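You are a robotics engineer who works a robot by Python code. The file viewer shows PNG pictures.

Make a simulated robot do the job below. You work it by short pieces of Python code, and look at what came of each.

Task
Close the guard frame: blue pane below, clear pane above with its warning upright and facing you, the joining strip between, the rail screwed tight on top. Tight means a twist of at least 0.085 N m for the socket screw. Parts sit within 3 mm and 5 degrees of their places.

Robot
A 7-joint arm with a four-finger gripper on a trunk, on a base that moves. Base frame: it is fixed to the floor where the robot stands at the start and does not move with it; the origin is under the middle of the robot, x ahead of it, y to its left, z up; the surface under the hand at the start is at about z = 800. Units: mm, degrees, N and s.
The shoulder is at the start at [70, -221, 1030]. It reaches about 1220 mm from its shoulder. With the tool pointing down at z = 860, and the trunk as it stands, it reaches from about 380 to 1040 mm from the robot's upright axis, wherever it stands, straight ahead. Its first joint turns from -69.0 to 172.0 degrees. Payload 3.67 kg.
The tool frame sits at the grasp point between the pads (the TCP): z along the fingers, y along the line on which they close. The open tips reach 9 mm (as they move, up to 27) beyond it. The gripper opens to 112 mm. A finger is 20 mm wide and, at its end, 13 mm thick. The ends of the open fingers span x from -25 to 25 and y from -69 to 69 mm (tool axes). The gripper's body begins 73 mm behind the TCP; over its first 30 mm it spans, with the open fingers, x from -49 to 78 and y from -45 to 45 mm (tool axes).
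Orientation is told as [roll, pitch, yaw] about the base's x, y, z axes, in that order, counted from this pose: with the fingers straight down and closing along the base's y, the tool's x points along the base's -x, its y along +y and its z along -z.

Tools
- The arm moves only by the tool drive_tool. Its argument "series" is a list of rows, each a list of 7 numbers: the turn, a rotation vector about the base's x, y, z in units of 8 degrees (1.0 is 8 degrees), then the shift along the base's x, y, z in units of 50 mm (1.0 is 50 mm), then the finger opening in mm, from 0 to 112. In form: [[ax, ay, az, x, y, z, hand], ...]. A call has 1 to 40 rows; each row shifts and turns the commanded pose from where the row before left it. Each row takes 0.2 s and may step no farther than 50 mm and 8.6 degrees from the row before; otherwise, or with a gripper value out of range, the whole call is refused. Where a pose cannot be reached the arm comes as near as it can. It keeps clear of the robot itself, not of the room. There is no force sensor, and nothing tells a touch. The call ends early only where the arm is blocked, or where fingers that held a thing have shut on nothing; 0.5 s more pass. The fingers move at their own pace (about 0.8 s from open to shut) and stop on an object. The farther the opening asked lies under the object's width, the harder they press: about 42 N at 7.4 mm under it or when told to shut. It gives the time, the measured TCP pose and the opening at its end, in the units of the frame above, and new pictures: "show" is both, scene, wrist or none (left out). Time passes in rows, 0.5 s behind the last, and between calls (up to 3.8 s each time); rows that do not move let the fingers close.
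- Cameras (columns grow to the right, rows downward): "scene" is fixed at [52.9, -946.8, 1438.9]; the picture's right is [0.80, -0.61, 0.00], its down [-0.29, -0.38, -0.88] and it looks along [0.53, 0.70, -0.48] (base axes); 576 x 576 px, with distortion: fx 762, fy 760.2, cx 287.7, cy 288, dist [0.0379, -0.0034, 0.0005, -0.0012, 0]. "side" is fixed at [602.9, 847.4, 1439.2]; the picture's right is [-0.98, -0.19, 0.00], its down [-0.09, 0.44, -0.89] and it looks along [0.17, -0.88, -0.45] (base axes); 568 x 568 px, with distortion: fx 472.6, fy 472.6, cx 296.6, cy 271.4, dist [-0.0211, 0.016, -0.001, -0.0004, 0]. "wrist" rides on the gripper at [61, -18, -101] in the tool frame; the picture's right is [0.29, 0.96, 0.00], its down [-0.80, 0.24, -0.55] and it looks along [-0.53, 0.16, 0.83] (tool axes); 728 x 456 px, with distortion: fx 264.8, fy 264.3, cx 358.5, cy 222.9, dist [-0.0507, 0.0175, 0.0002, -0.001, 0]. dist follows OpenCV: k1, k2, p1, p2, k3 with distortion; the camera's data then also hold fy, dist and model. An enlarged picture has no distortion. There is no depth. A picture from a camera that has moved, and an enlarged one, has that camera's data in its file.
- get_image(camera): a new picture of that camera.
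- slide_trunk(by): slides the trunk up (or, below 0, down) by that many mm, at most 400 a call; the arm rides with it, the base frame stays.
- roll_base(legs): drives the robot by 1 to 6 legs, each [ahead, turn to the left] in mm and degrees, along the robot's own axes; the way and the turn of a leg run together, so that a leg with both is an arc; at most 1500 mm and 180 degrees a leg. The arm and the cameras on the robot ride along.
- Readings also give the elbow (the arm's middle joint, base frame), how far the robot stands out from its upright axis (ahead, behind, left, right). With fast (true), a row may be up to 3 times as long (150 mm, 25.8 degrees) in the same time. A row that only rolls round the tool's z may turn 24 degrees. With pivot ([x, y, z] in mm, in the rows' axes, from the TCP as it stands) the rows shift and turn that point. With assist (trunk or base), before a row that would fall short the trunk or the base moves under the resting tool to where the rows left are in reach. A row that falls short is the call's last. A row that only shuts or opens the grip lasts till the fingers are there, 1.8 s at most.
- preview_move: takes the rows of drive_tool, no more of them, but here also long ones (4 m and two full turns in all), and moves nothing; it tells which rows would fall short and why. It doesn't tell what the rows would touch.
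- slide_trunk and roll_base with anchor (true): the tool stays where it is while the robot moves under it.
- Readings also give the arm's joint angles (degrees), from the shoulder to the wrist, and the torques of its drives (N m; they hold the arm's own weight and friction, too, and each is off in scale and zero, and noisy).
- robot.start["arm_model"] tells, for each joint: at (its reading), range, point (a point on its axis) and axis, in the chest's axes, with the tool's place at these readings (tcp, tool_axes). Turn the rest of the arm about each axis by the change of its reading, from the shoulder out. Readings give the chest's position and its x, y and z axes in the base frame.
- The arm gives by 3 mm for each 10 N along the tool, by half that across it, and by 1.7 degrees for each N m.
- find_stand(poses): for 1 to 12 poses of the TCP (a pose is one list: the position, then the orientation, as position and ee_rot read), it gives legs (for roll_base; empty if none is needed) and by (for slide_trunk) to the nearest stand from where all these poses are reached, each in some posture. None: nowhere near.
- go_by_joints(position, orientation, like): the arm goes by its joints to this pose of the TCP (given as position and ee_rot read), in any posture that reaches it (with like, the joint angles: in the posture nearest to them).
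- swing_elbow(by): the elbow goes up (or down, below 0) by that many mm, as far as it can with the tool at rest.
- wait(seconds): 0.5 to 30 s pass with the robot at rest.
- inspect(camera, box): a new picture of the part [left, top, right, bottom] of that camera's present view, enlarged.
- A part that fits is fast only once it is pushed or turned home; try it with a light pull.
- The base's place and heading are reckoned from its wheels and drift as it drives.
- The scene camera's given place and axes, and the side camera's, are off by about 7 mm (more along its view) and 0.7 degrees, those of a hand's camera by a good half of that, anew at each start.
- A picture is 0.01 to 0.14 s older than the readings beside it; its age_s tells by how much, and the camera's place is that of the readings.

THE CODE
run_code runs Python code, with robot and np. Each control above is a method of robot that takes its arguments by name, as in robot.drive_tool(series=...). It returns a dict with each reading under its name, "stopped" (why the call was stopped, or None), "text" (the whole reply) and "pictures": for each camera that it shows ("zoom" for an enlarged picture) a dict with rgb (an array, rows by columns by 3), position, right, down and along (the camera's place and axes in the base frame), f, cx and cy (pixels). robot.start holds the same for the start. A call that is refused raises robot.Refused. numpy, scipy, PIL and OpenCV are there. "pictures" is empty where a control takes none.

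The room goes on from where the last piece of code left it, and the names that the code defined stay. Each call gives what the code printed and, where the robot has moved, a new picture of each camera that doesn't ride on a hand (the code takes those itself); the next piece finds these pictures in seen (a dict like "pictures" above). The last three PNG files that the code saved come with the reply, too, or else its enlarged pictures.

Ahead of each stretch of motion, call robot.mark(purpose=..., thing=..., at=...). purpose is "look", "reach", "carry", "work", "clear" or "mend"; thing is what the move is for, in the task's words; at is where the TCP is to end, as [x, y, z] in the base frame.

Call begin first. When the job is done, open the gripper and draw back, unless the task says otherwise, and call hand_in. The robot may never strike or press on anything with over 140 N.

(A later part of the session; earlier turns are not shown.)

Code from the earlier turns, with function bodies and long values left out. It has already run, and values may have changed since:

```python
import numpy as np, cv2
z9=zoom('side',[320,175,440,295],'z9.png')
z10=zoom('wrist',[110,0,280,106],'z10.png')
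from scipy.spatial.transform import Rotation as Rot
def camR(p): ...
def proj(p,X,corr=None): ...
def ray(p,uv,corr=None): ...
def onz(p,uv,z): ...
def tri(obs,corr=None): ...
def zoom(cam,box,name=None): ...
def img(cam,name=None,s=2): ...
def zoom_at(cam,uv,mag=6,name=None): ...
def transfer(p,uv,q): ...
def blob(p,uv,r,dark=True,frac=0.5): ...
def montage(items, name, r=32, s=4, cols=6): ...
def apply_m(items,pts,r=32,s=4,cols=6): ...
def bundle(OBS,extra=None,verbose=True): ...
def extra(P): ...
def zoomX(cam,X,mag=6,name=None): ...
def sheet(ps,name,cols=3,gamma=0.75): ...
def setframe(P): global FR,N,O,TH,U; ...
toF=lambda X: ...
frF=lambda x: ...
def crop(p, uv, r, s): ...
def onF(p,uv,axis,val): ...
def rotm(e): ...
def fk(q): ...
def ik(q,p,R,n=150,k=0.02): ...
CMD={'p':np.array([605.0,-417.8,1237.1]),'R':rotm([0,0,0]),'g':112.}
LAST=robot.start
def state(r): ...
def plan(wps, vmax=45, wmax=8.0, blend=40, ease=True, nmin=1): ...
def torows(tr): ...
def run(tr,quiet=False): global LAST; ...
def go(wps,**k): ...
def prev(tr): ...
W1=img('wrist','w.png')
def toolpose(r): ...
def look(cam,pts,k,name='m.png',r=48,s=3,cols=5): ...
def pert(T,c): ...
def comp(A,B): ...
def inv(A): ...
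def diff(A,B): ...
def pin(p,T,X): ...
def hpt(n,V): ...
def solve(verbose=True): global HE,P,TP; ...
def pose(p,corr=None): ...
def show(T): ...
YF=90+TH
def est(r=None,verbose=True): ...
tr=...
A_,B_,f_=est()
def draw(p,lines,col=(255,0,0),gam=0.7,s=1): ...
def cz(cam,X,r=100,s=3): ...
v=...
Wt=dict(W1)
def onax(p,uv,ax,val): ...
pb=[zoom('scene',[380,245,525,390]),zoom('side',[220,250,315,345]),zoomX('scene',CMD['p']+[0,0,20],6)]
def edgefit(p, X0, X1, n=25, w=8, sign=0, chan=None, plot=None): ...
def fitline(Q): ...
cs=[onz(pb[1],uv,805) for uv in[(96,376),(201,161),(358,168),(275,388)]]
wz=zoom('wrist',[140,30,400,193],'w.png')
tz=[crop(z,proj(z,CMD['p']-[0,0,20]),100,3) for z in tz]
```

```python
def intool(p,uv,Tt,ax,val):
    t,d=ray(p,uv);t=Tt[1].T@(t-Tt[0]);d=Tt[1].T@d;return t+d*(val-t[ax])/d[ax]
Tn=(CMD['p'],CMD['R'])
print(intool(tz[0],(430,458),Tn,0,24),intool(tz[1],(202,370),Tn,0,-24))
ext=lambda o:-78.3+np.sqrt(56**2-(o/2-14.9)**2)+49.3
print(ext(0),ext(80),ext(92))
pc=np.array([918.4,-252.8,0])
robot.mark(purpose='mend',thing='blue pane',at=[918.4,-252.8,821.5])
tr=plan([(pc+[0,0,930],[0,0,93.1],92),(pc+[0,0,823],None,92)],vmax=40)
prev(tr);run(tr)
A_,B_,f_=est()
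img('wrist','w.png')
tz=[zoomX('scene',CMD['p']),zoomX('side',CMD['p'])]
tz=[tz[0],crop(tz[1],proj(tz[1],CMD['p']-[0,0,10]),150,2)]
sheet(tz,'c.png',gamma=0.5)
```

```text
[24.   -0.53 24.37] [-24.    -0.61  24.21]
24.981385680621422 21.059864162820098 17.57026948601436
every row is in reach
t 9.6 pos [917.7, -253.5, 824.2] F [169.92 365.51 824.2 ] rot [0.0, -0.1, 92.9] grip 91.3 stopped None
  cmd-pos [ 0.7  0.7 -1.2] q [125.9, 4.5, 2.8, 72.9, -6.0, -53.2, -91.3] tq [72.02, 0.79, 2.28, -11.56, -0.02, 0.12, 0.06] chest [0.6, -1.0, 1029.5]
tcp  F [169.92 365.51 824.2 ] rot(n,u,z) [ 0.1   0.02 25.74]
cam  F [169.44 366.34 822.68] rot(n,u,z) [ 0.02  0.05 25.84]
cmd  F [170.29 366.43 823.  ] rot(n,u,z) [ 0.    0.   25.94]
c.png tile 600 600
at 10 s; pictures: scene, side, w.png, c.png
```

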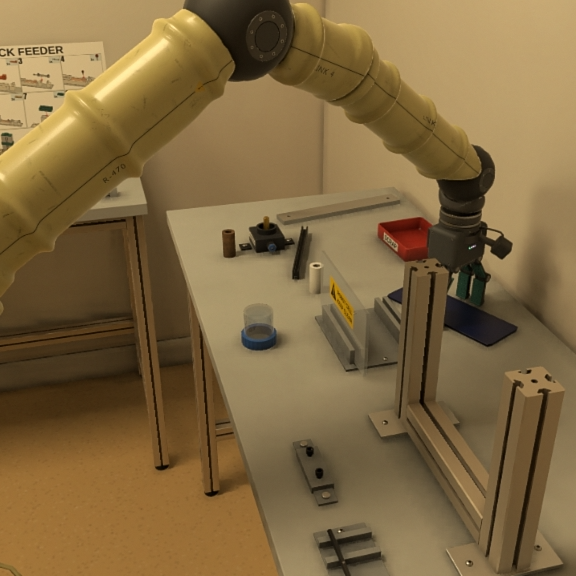

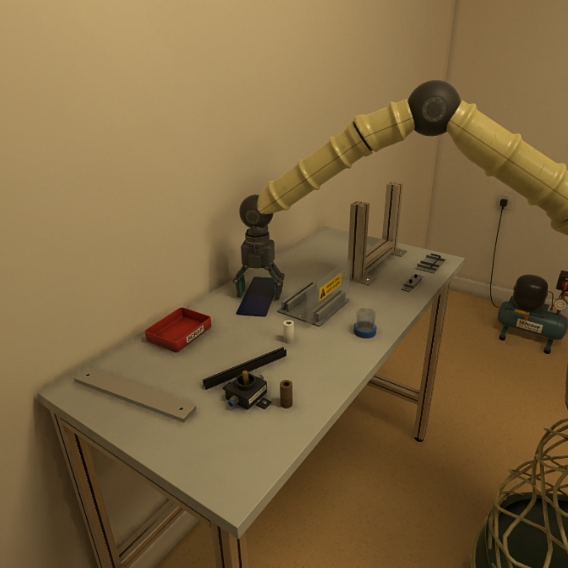

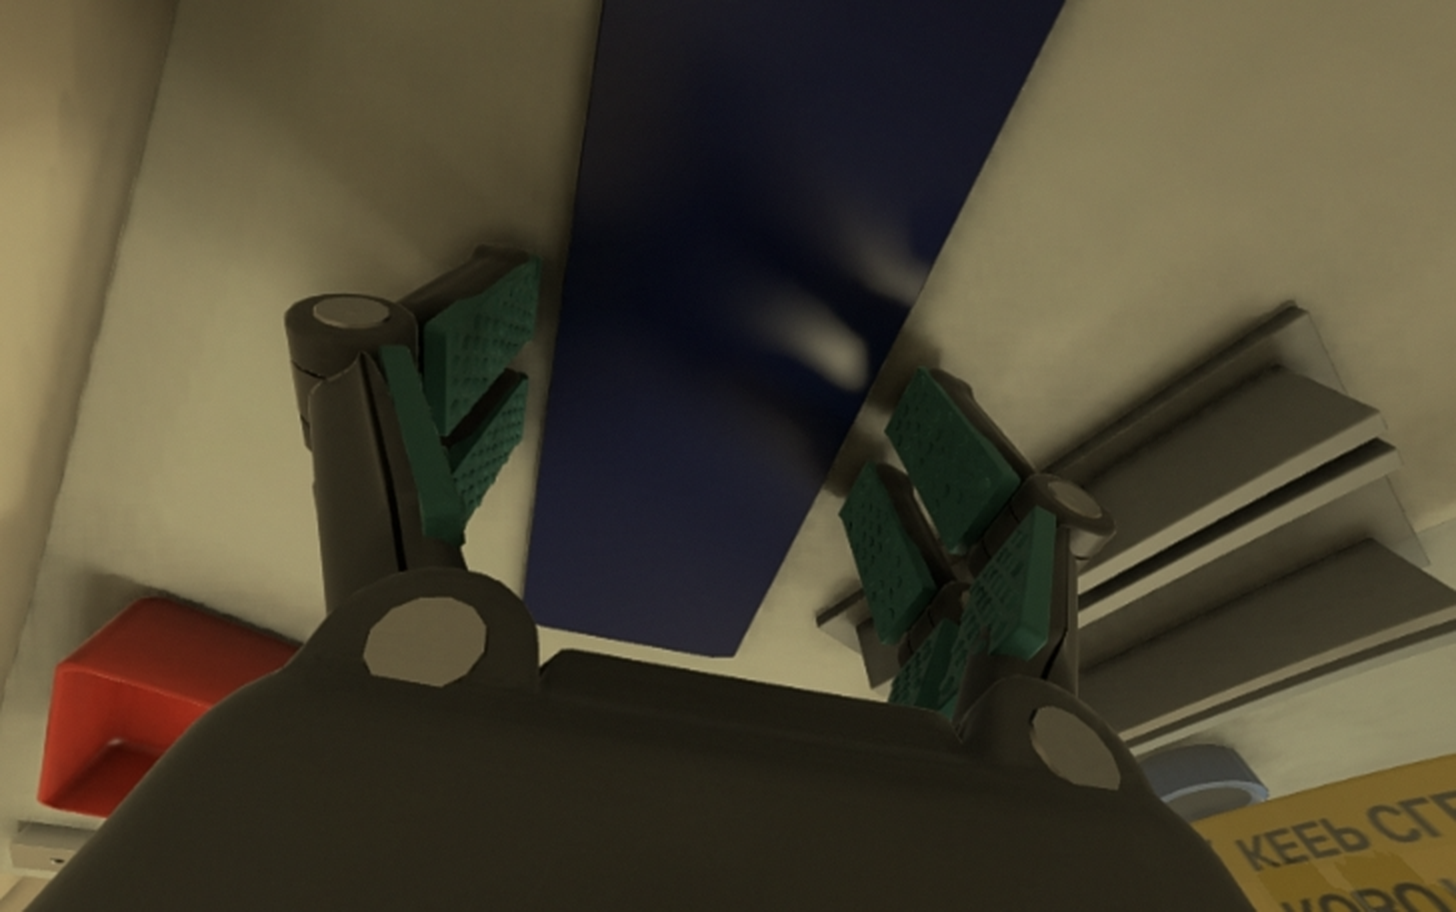

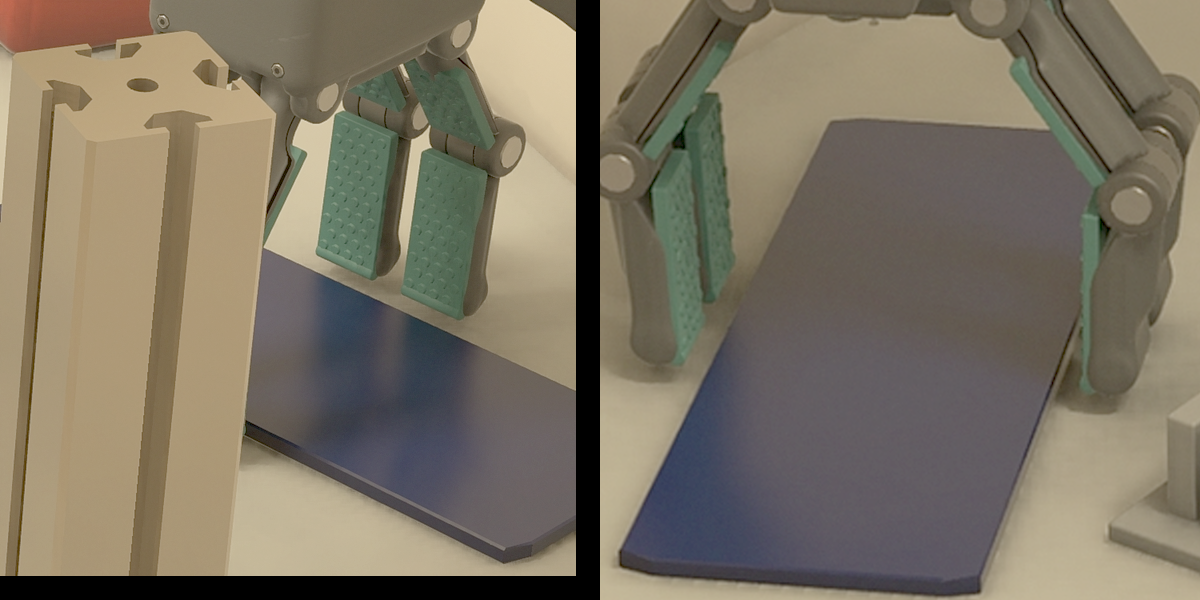

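```python
Tn=(CMD['p'],CMD['R'])
for p,uv,x in [(tz[0],(461,319),24),(tz[0],(373,278),-4),(tz[1],(78,365),-24),(tz[1],(486,392),-24),(tz[1],(108,302),4)]:
    q=intool(p,uv,Tn,0,x);print(q,Tn[0][2]-q[2])
print(tri([(tz[0],(318,252)),(tz[1],(80,364))]),tri([(tz[0],(403,293)),(tz[1],(110,301))]))
```

```text
[ 24.   -48.82  18.42] 804.5790596694126
[ -4.   -45.33  15.8 ] 807.1962098843408
[-24.   -47.    17.34] 805.661823975598
[-24.    47.79  17.28] 805.7216046765593
[  4.   -46.71  16.09] 806.9141414481027
(array([ 963.54, -225.87,  806.43]), array([0.24, 0.24])) (array([ 965.24, -255.99,  806.12]), array([0.15, 0.15]))
at 10 s; pictures: none, as the robot has not moved
```

```python
p0=CMD['p']+[0.3,0,-2.4]
tr=[(p0,CMD['R'],86.),(p0,CMD['R'],70.),(p0,CMD['R'],70.),(p0+[0,0,3],CMD['R'],70.),(p0+[0,0,9],CMD['R'],70.),(p0+[0,0,15],CMD['R'],70.)]
run(tr)
A_,B_,f_=est()
Wg=img('wrist','w.png')
tz=[zoomX('scene',CMD['p']),zoomX('side',CMD['p'])]
tz=[tz[0],crop(tz[1],proj(tz[1],CMD['p']-[0,0,14]),150,2)]
sheet(tz,'c.png',gamma=0.5)
```

```text
t 11.6 pos [918.2, -252.8, 835.4] F [170.11 366.35 835.4 ] rot [0.1, -0.1, 92.9] grip 79.9 stopped None
  cmd-pos [0.5 0.  0.2] q [126.6, 4.6, 2.9, 72.6, -6.1, -54.2, -91.3] tq [72.55, 0.41, 1.99, -12.25, 0.11, 0.12, 0.14] chest [0.8, -1.2, 1029.5]
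tcp  F [170.11 366.35 835.4 ] rot(n,u,z) [ 0.08  0.12 25.74]
cam  F [169.91 366.82 836.67] rot(n,u,z) [ 0.11  0.06 25.82]
cmd  F [170.57 366.54 835.6 ] rot(n,u,z) [ 0.    0.   25.94]
c.png tile 600 600
at 12 s; pictures: scene, side, w.png, c.png
```

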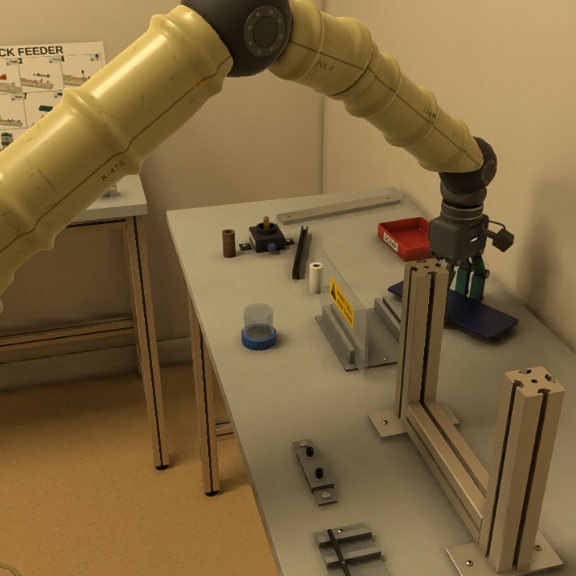

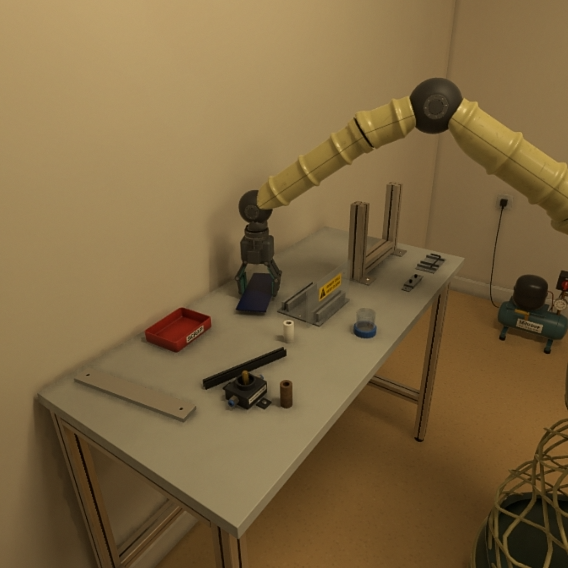

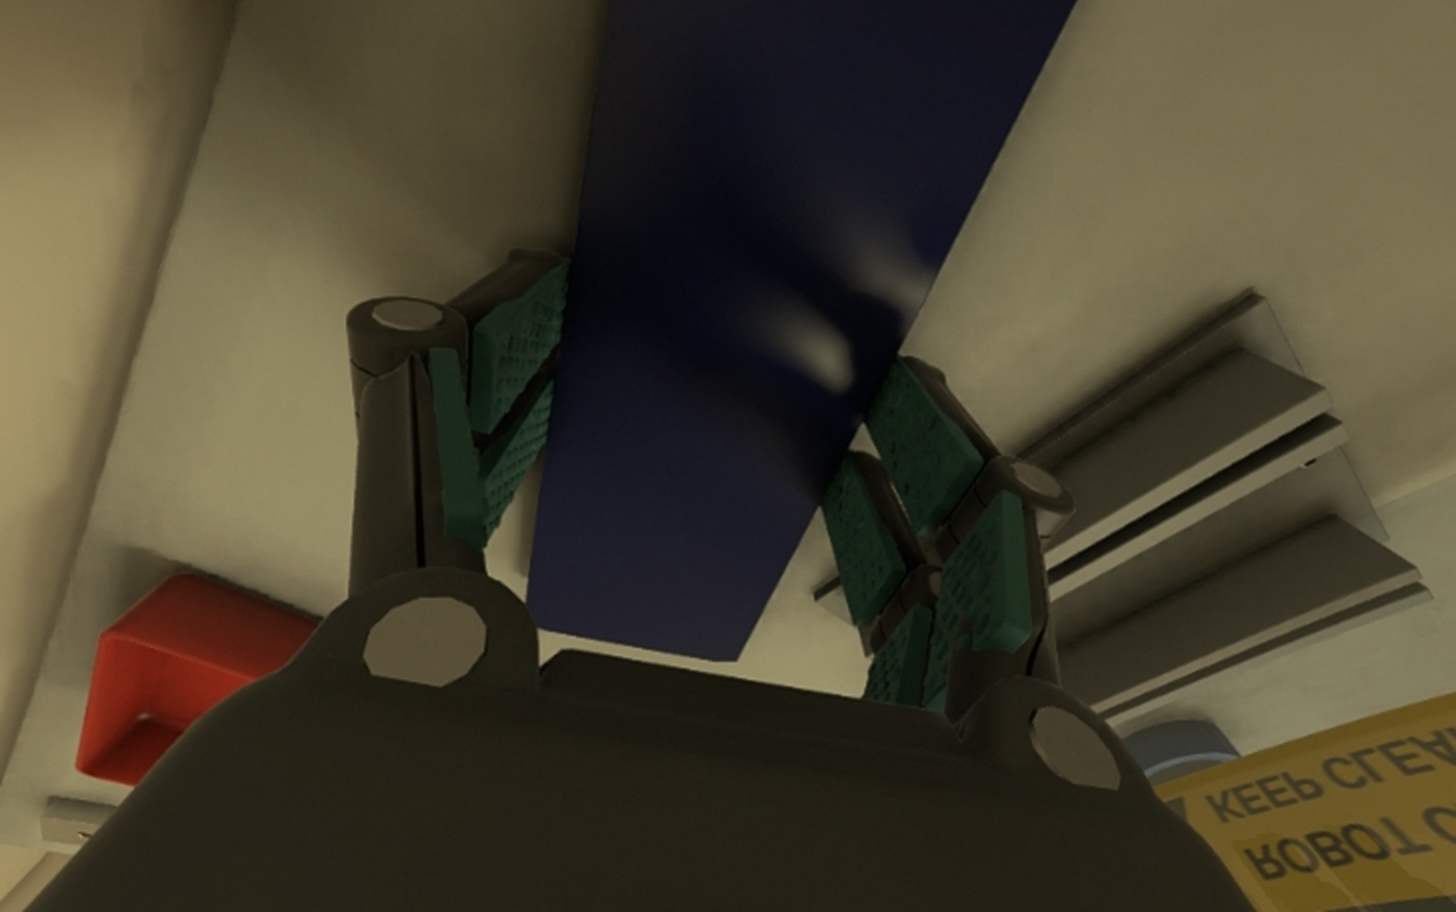

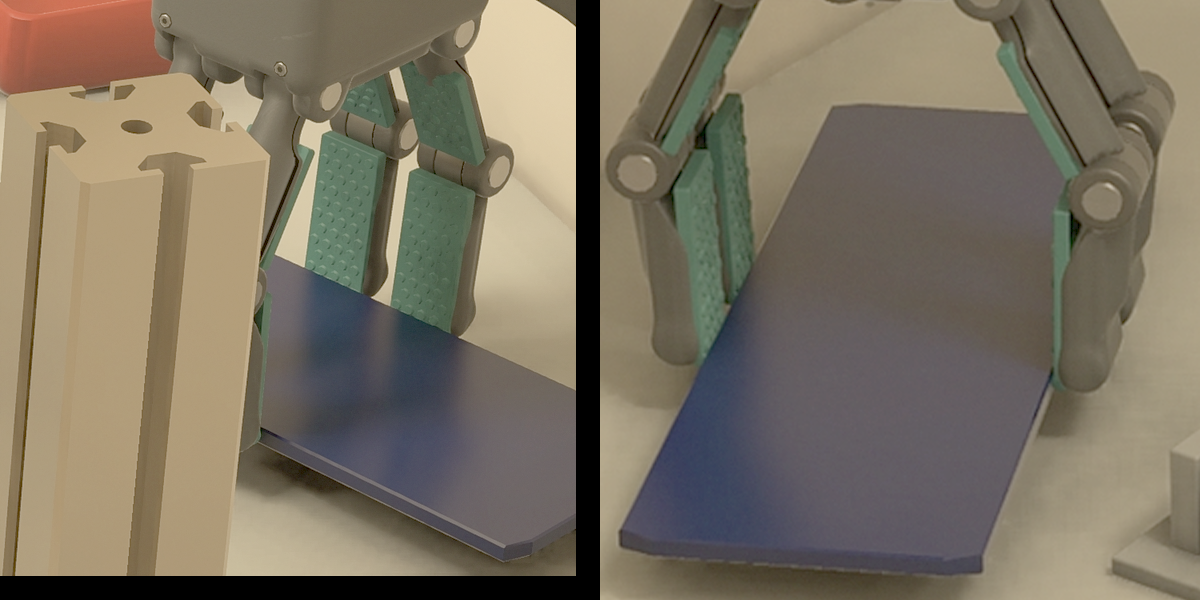

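```python
za=zoom('wrist',[250,200,450,350])
r=robot.wait(seconds=2);state(r)
zb=zoom('wrist',[250,200,450,350])
ma=[(z['rgb'][...,2].astype(int)-z['rgb'][...,0]>4) for z in(za,zb)]
for m in ma:
    m=cv2.morphologyEx(m.astype(np.uint8),cv2.MORPH_OPEN,np.ones((3,3)));print(m.sum(),[np.nonzero(m[:,c])[0].max() for c in (150,250,350)])
def simik(tr,r=None):
    r=r or LAST;q=np.array(r['joint angles']);C=np.array(r['chest position']);Rb=np.array(r['chest axes']).T
    for i,(p,R,g_) in enumerate(tr):
        q,e=ik(q,Rb.T@(p-C),Rb.T@R,n=12,k=0.005);print(i,toF(p).round(0),q.round(0),round(e,3))
def pitch(yaw,ang):
    ax=np.array([np.cos(np.radians(yaw)),np.sin(np.radians(yaw)),0])
    return Rot.from_rotvec(-ax*np.radians(ang)).as_matrix()@rotm([0,0,yaw])
RH=pitch(YF,90);print(FR.T@RH)
tr=plan([(CMD['p']+[0,0,40],None,None),(np.array([900,-275,1040]),pitch(87,66),None),(frF([60,180,1140]),pitch(76,90),None),(frF([-18.3,0,1130]),RH,None),(frF([-18.3,0,1076]),RH,None)],vmax=35,wmax=6.5,blend=25)
prev(tr);simik(tr)
prev(tr+[(frF([-18.3,0,895]),RH,70.)])
```

```text
t 13.6 pos [918.4, -253.1, 835.6] F [170.41 366.15 835.6 ] rot [0.1, -0.1, 92.9] grip 79.9 stopped None
  cmd-pos [0.3 0.3 0. ] q [126.6, 4.6, 2.9, 72.5, -6.1, -54.3, -91.3] tq [73.6, 0.8, 2.59, -11.88, 0.11, -0.06, 0.15] chest [0.8, -1.2, 1029.5]
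142440 [np.int64(347), np.int64(365), np.int64(383)]
142754 [np.int64(347), np.int64(365), np.int64(383)]
[[-0. -0.  1.]
 [-1.  0. -0.]
 [-0. -1. -0.]]
every row is in reach
0 [171. 367. 849.] [127.   5.   3.  73.  -6. -55. -91.] 0.0
1 [170. 366. 873.] [129.   5.   3.  72.  -6. -57. -91.] 0.0
2 [170. 364. 892.] [133.   5.   3.  77.  -7. -49. -90.] 0.0
3 [169. 361. 907.] [136.   5.   2.  82.  -7. -41. -90.] 0.0
4 [168. 359. 923.] [139.   5.   2.  87.  -8. -34. -89.] 0.0
5 [167. 356. 938.] [142.   5.   1.  91.  -8. -26. -88.] 0.0
6 [166. 353. 954.] [144.   4.   0.  94.  -8. -18. -87.] 0.0
7 [166. 351. 970.] [146.   4.  -1.  98.  -8. -10. -86.] 0.0
8 [165. 348. 985.] [148.   3.  -2. 101.  -8.  -2. -85.] 0.0
9 [ 164.  345. 1001.] [149.   2.  -3. 104.  -8.   5. -85.] 0.0
10 [ 163.  343. 1016.] [150.   1.  -4. 106.  -7.  13. -84.] 0.0
11 [ 162.  340. 1032.] [151.   0.  -4. 109.  -6.  21. -84.] 0.0
12 [ 154.  326. 1048.] [152.  -0.  -6. 112.  -4.  28. -84.] 0.0
13 [ 138.  301. 1064.] [154.  -1.  -7. 116.  -3.  33. -84.] 0.0
14 [ 122.  276. 1080.] [157.  -1.  -9. 119.  -2.  38. -85.] 0.0
15 [ 105.  251. 1095.] [159.  -1. -10. 123.  -1.  43. -85.] 0.0
16 [  89.  226. 1111.] [160.  -1. -12. 126.  -1.  48. -85.] 0.0
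17 [  73.  200. 1127.] [162.  -1. -13. 129.  -0.  53. -85.] 0.0
18 [  58.  173. 1138.] [164.  -0. -15. 131.  -0.  57. -85.] 0.0
19 [  44.  143. 1138.] [165.   1. -18. 134.  -2.  58. -85.] 0.0
20 [  30.  112. 1136.] [167.   2. -20. 136.  -3.  59. -85.] 0.0
21 [  17.   81. 1134.] [168.   3. -23. 138.  -5.  60. -85.] 0.0
22 [   3.   50. 1133.] [169.   4. -27. 139.  -7.  61. -85.] 0.0
23 [ -10.   19. 1131.] [170.   4. -30. 141. -10.  62. -84.] 0.004
24 [ -18.    1. 1115.] [169.   5. -32. 142. -11.  65. -84.] 0.0
25 [ -18.   -0. 1090.] [166.   6. -32. 142. -11.  69. -84.] 0.0
26 [ -18.   -0. 1076.] [164.   7. -32. 143. -11.  71. -84.] 0.0
every row is in reach
at 14 s; pictures: scene, side, 132_zoom.png, 134_zoom.png
```

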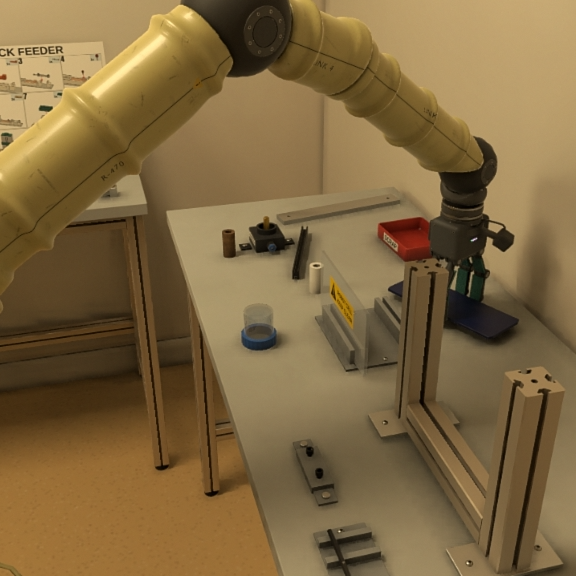

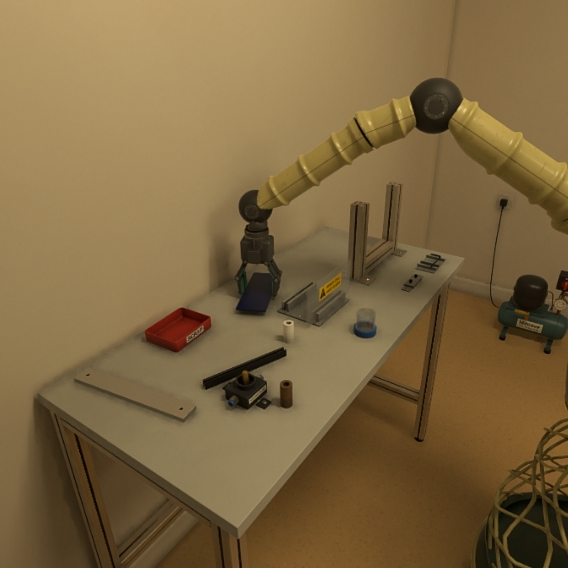

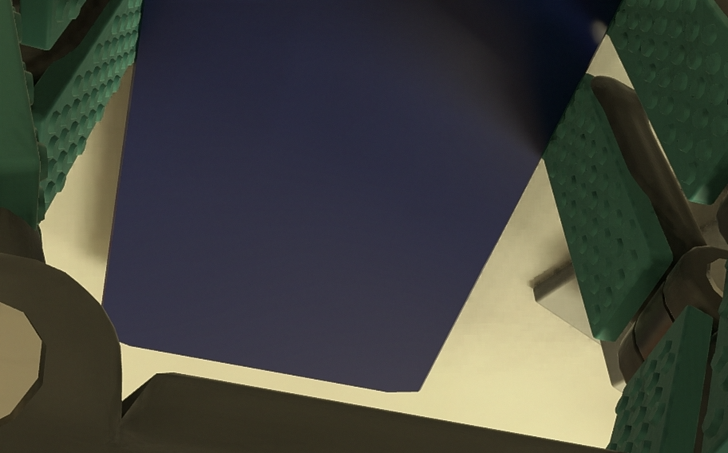

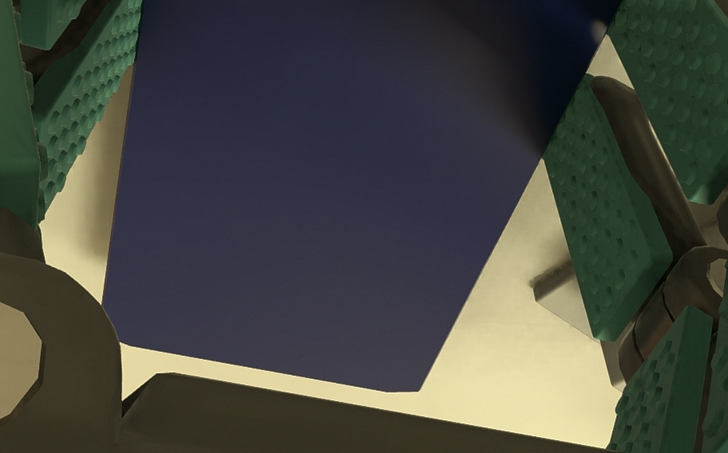

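```python
robot.mark(purpose='carry',thing='blue pane',at=frF([-18.3,0,896]).tolist())
run(tr)
A_,B_,f_=est()
img('wrist','w.png')
v=[cz('scene',frF([0,104,1036]),75,4),cz('scene',frF([0,-104,1036]),100,3),cz('side',frF([0,104,1036]),50,6),cz('side',frF([0,-104,1036]),50,6)]
sheet(v,'c.png',cols=2,gamma=0.6)
```

```text
t 19.6 pos [602.9, -516.6, 1076.6] F [ -18.07    0.84 1076.6 ] rot [-89.9, -0.2, 67.3] grip 79.9 stopped None
  cmd-pos [-0.54 -0.69 -0.6 ] q [156.6, -3.4, -37.9, 142.6, -11.9, 73.4, -69.3] tq [35.36, -4.02, -2.01, -7.95, 0.54, 1.57, 0.09] chest [0.6, -1.2, 1029.1]
tcp  F [ -18.07    0.84 1076.6 ] rot(n,u,z) [  0.27 -89.9   -0.05]
cam  F [ -18.5     0.9  1077.46] rot(n,u,z) [  0.29 -89.97  -0.11]
cmd  F [ -18.3   -0.  1076. ] rot(n,u,z) [ -0. -90.   0.]
c.png tile 600 600
at 20 s; pictures: scene, side, w.png, c.png
```

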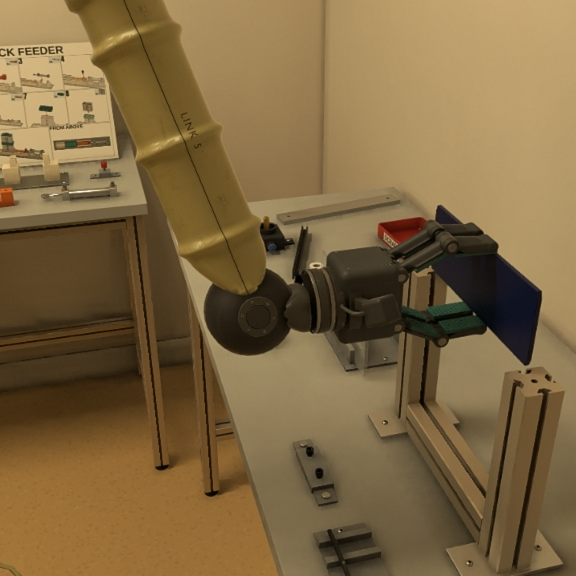

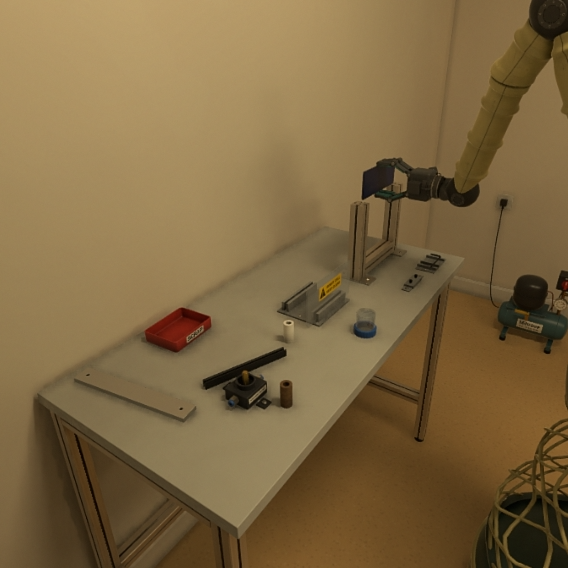

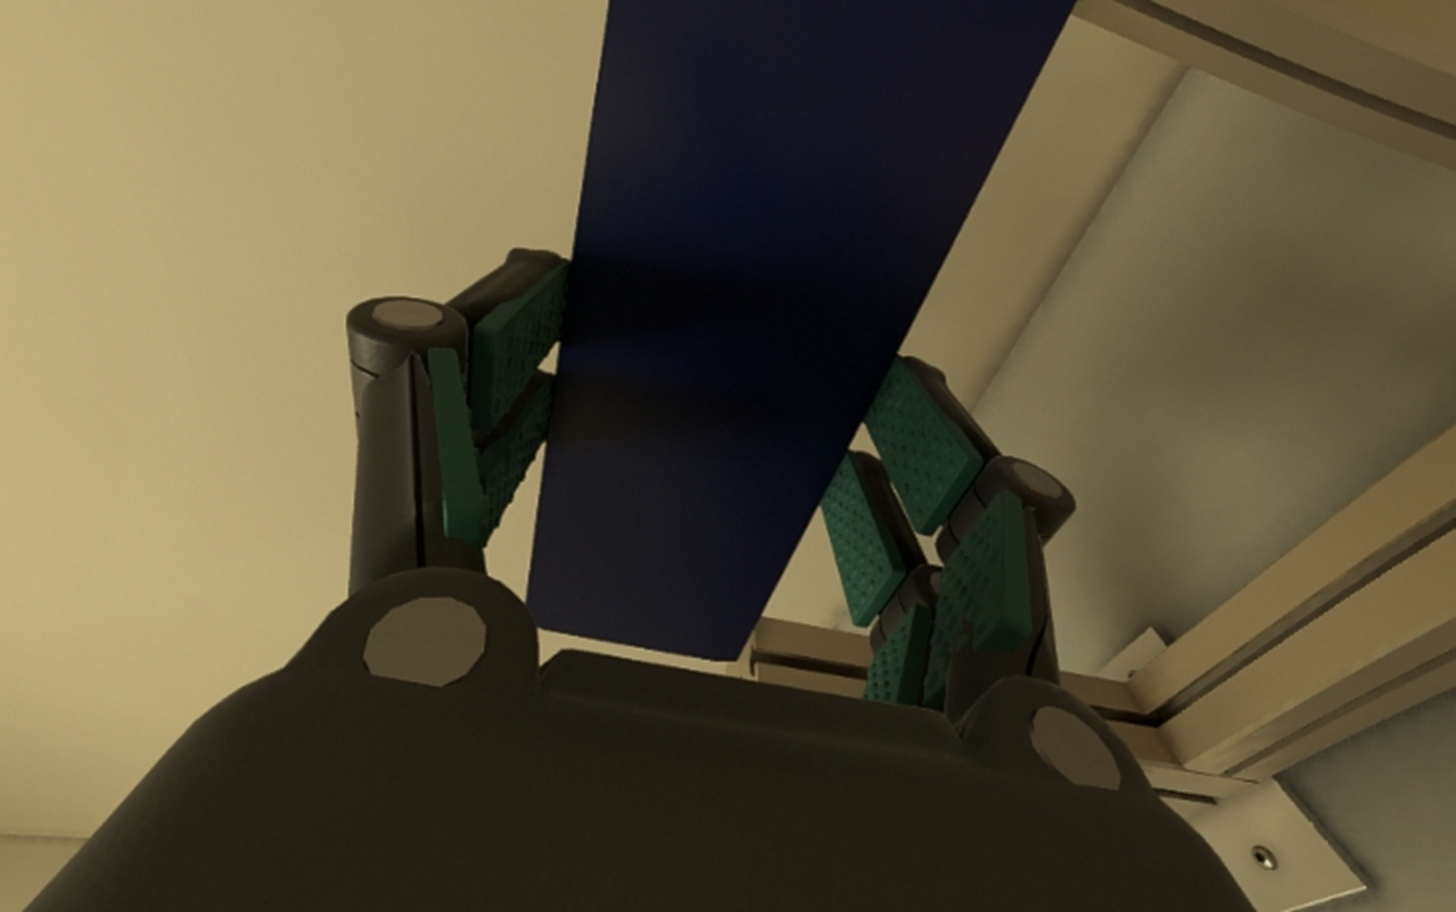

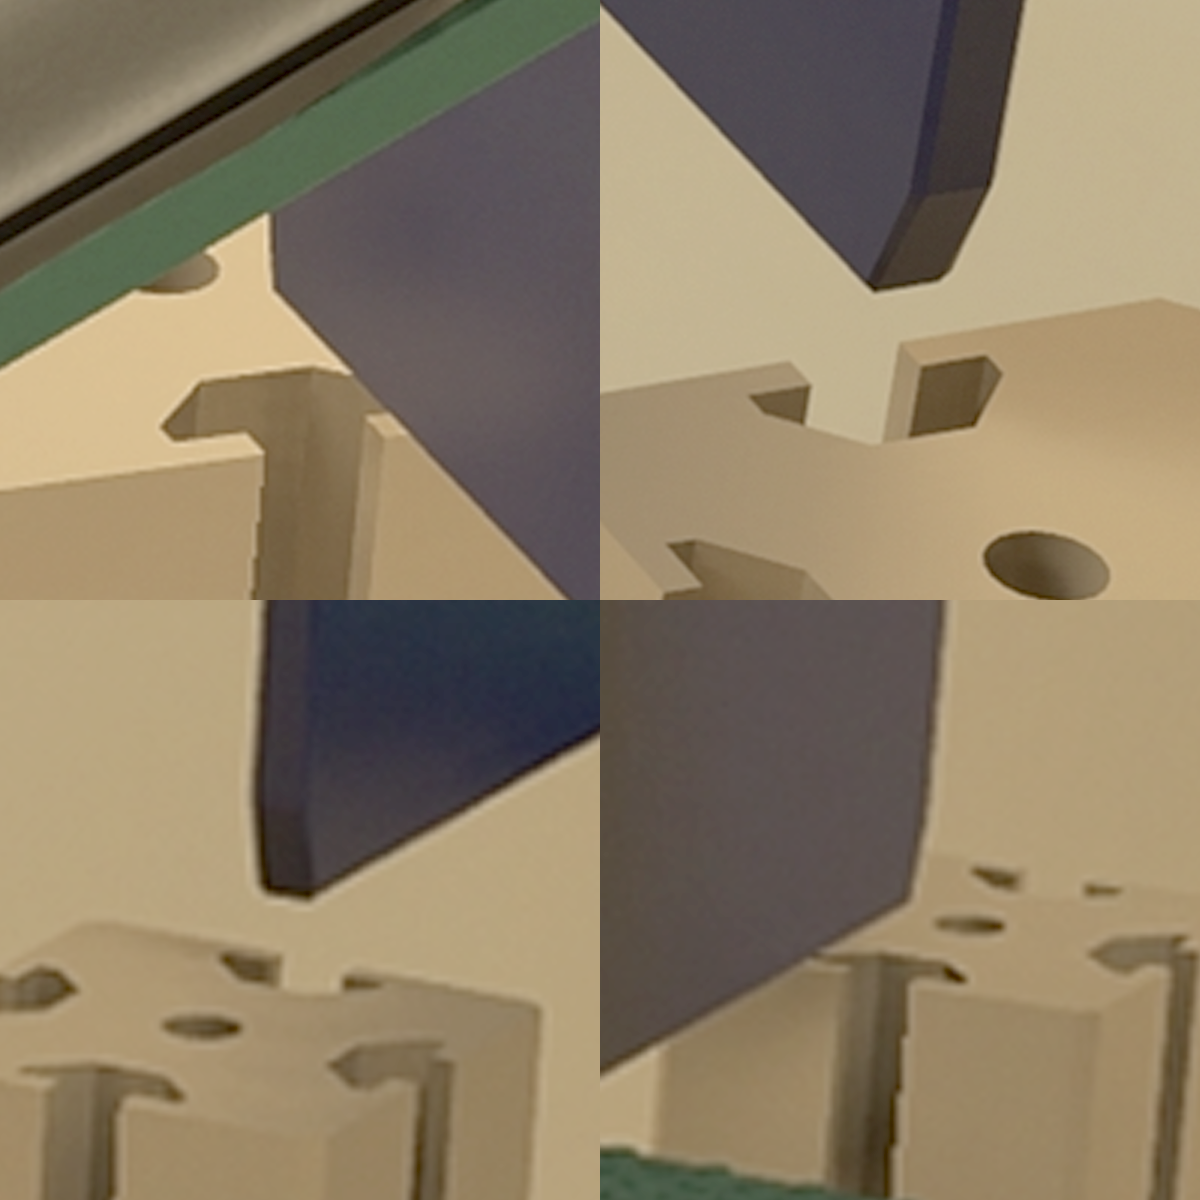

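```python
def triF(o):
    X,e=tri(o);return toF(X),e
print('A bottom front',triF([(v[0],(275,288)),(v[2],(314,299))]))
print('B bottom front',triF([(v[1],(275,291)),(v[3],(308,299))]))
print('lips',[onF(v[0],uv,2,1030) for uv in[(263,455),(386,437),(156,266)]],[onF(v[1],uv,2,1030) for uv in[(191,361),(300,341),(447,566)]])
print('holes',triF([(v[0],(156,266)),(v[2],(202,427))]),triF([(v[1],(447,566)),(v[3],(370,325))]))
v2=[cz('scene',frF([0,104,1116]),50,6),cz('scene',frF([0,-104,1116]),100,3),cz('side',frF([0,104,1116]),50,6),cz('side',frF([0,-104,1116]),50,6)]
sheet(v2,'c.png',cols=2,gamma=0.6)
```

```text
A bottom front (array([  -1.28,  104.4 , 1036.52]), array([0.14, 0.14]))
B bottom front (array([  -1.05, -103.3 , 1036.36]), array([0.07, 0.07]))
lips [array([  -3.27,   99.89, 1030.  ]), array([   3.28,  100.01, 1030.  ]), array([   0.03,  120.  , 1030.  ])] [array([  -3.05,  -99.91, 1030.  ]), array([   3.39,  -99.8 , 1030.  ]), array([   0.14, -119.84, 1030.  ])]
holes (array([   0.01,  119.94, 1030.04]), array([0., 0.])) (array([  -0.07, -120.05, 1030.11]), array([0.08, 0.08]))
c.png tile 600 600
at 20 s; pictures: c.png
```

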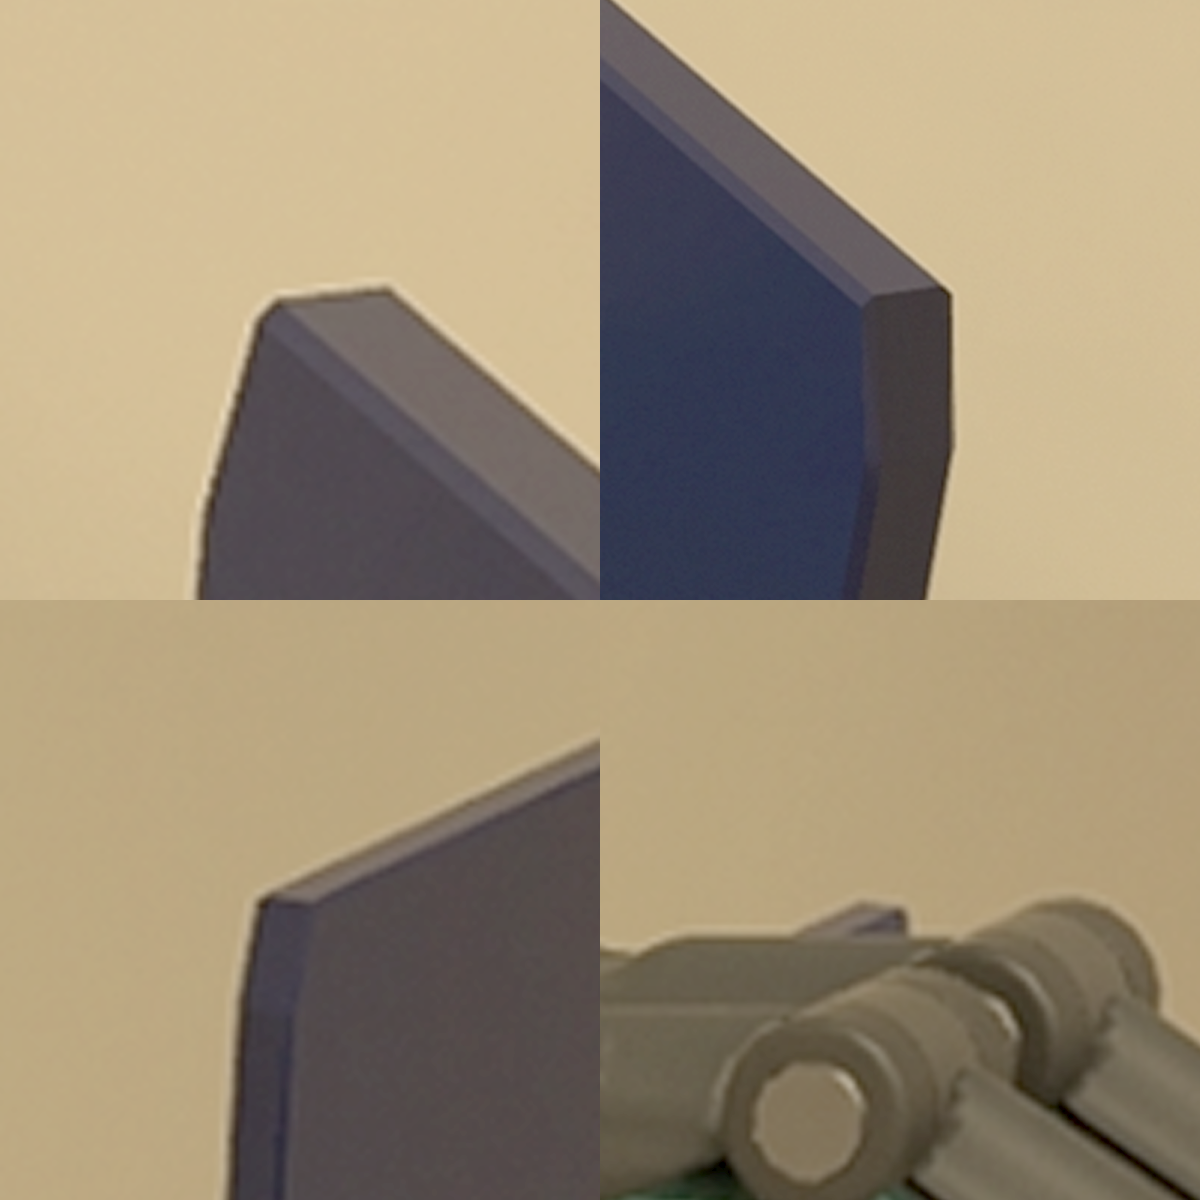

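```python
print(triF([(v2[0],(279,299)),(v2[2],(309,301))]),triF([(v2[0],(388,288)),(v2[2],(268,296))]),triF([(v2[1],(272,296)),(v2[3],(301,307))]),triF([(v2[1],(341,286)),(v2[3],(263,302))]))
tr=[(frF([-19.0,-0.5,z]),RH,70.) for z in (1074,1072,1070,1068,1065,1062)]
run(tr)
A_,B_,f_=est()
v=[cz('scene',frF([0,104,1030]),75,4),cz('scene',frF([0,-104,1030]),100,3),cz('side',frF([0,104,1030]),50,6),cz('wrist',frF([0,104,1030]),100,3)]
sheet(v,'c.png',cols=2,gamma=0.6)
```

```text
(array([  -0.73,  104.02, 1116.07]), array([0.04, 0.04])) (array([   2.83,  103.88, 1116.01]), array([0.14, 0.14])) (array([  -0.69, -102.72, 1115.69]), array([0.05, 0.05])) (array([   2.91, -102.92, 1115.73]), array([0.06, 0.06]))
t 21.1 pos [601.8, -518.1, 1061.6] F [ -18.5    -0.97 1061.6 ] rot [-89.9, -0.2, 67.2] grip 79.9 stopped None
  cmd-pos [-0.28  0.63  0.4 ] q [155.0, -2.6, -37.7, 142.9, -11.4, 75.3, -69.7] tq [35.22, -3.98, -2.43, -7.05, 0.56, 1.63, -0.16] chest [-0.1, -0.4, 1029.1]
tcp  F [ -18.5    -0.97 1061.6 ] rot(n,u,z) [  0.19 -89.9   -0.12]
cam  F [ -19.63   -0.55 1062.76] rot(n,u,z) [  0.18 -89.99  -0.05]
cmd  F [ -19.    -0.5 1062. ] rot(n,u,z) [ -0. -90.   0.]
c.png tile 600 600
at 21 s; pictures: scene, side, c.png
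```

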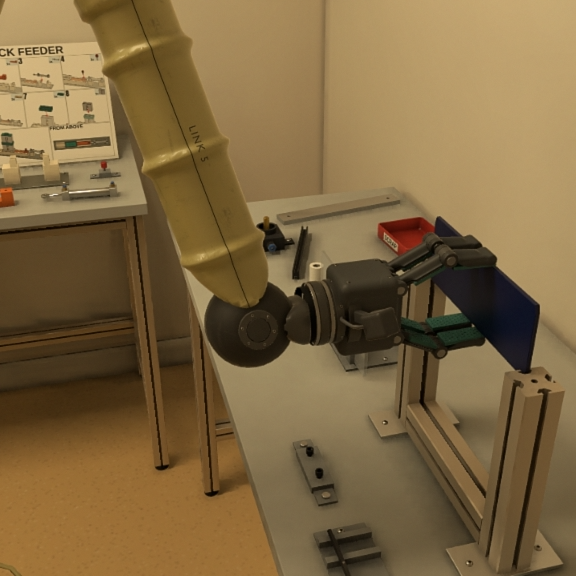

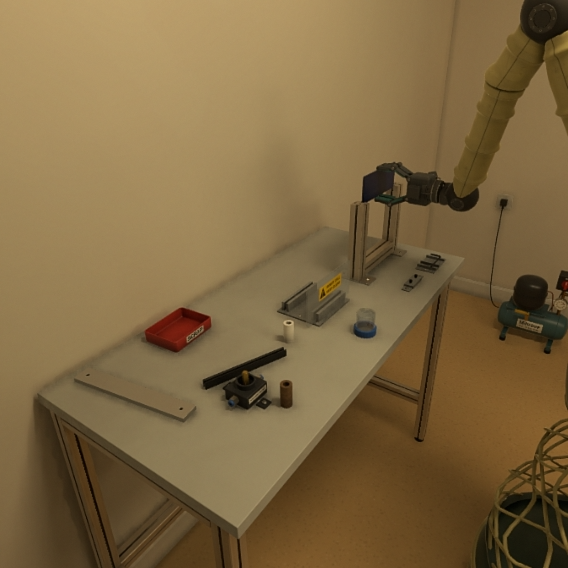

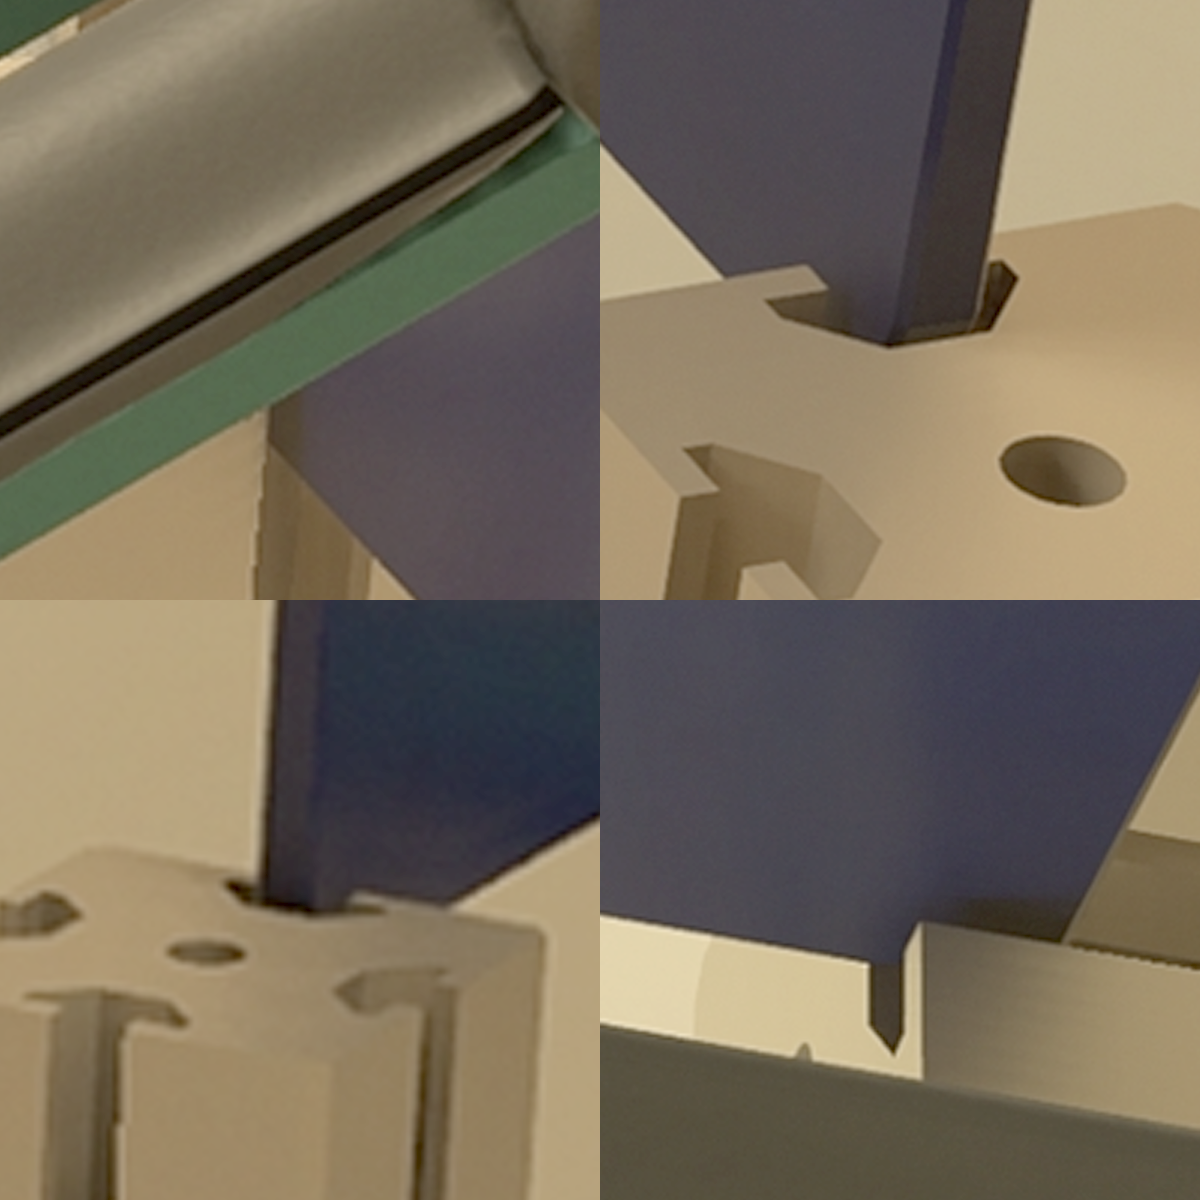

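```python
print(triF([(z10,(564,175)),(z9,(323,309))]),triF([(z10,(553,189)),(z9,(314,306))]))
tr=plan([(frF([-19.0,-0.4,896]),RH,None)],vmax=14)
run(tr)
A_,B_,f_=est()
img('wrist','w.png')
v=[zoomX('scene',frF([0,0,880]),4),zoomX('side',frF([-30,0,880]),6),zoomX('wrist',frF([0,100,845]),5)]
sheet(v,'c.png',cols=3,gamma=0.6)
```

```text
(array([ -4.77, -96.84, 847.27]), array([0.24, 0.24])) (array([  2.18, -98.  , 847.48]), array([0.07, 0.07]))
t 24.1 pos [599.2, -517.8, 900.9] F [-21.01  -1.7  900.9 ] rot [-90.2, 0.0, 67.2] grip 79.9 stopped None
  cmd-pos [ 2.36  0.42 -4.9 ] q [133.8, 8.0, -30.4, 140.3, -4.1, 96.0, -74.1] tq [35.05, -3.67, -0.46, 1.48, -0.67, -1.14, 0.16] chest [-1.0, 0.2, 1028.4]
tcp  F [-21.01  -1.7  900.9 ] rot(n,u,z) [  0.03 -90.2    0.03]
cam  F [-19.71  -1.21 902.04] rot(n,u,z) [ -0.14 -90.19   0.05]
cmd  F [-19.   -0.4 896. ] rot(n,u,z) [ -0. -90.   0.]
c.png tile 750 600
at 24 s; pictures: scene, side, w.png
```

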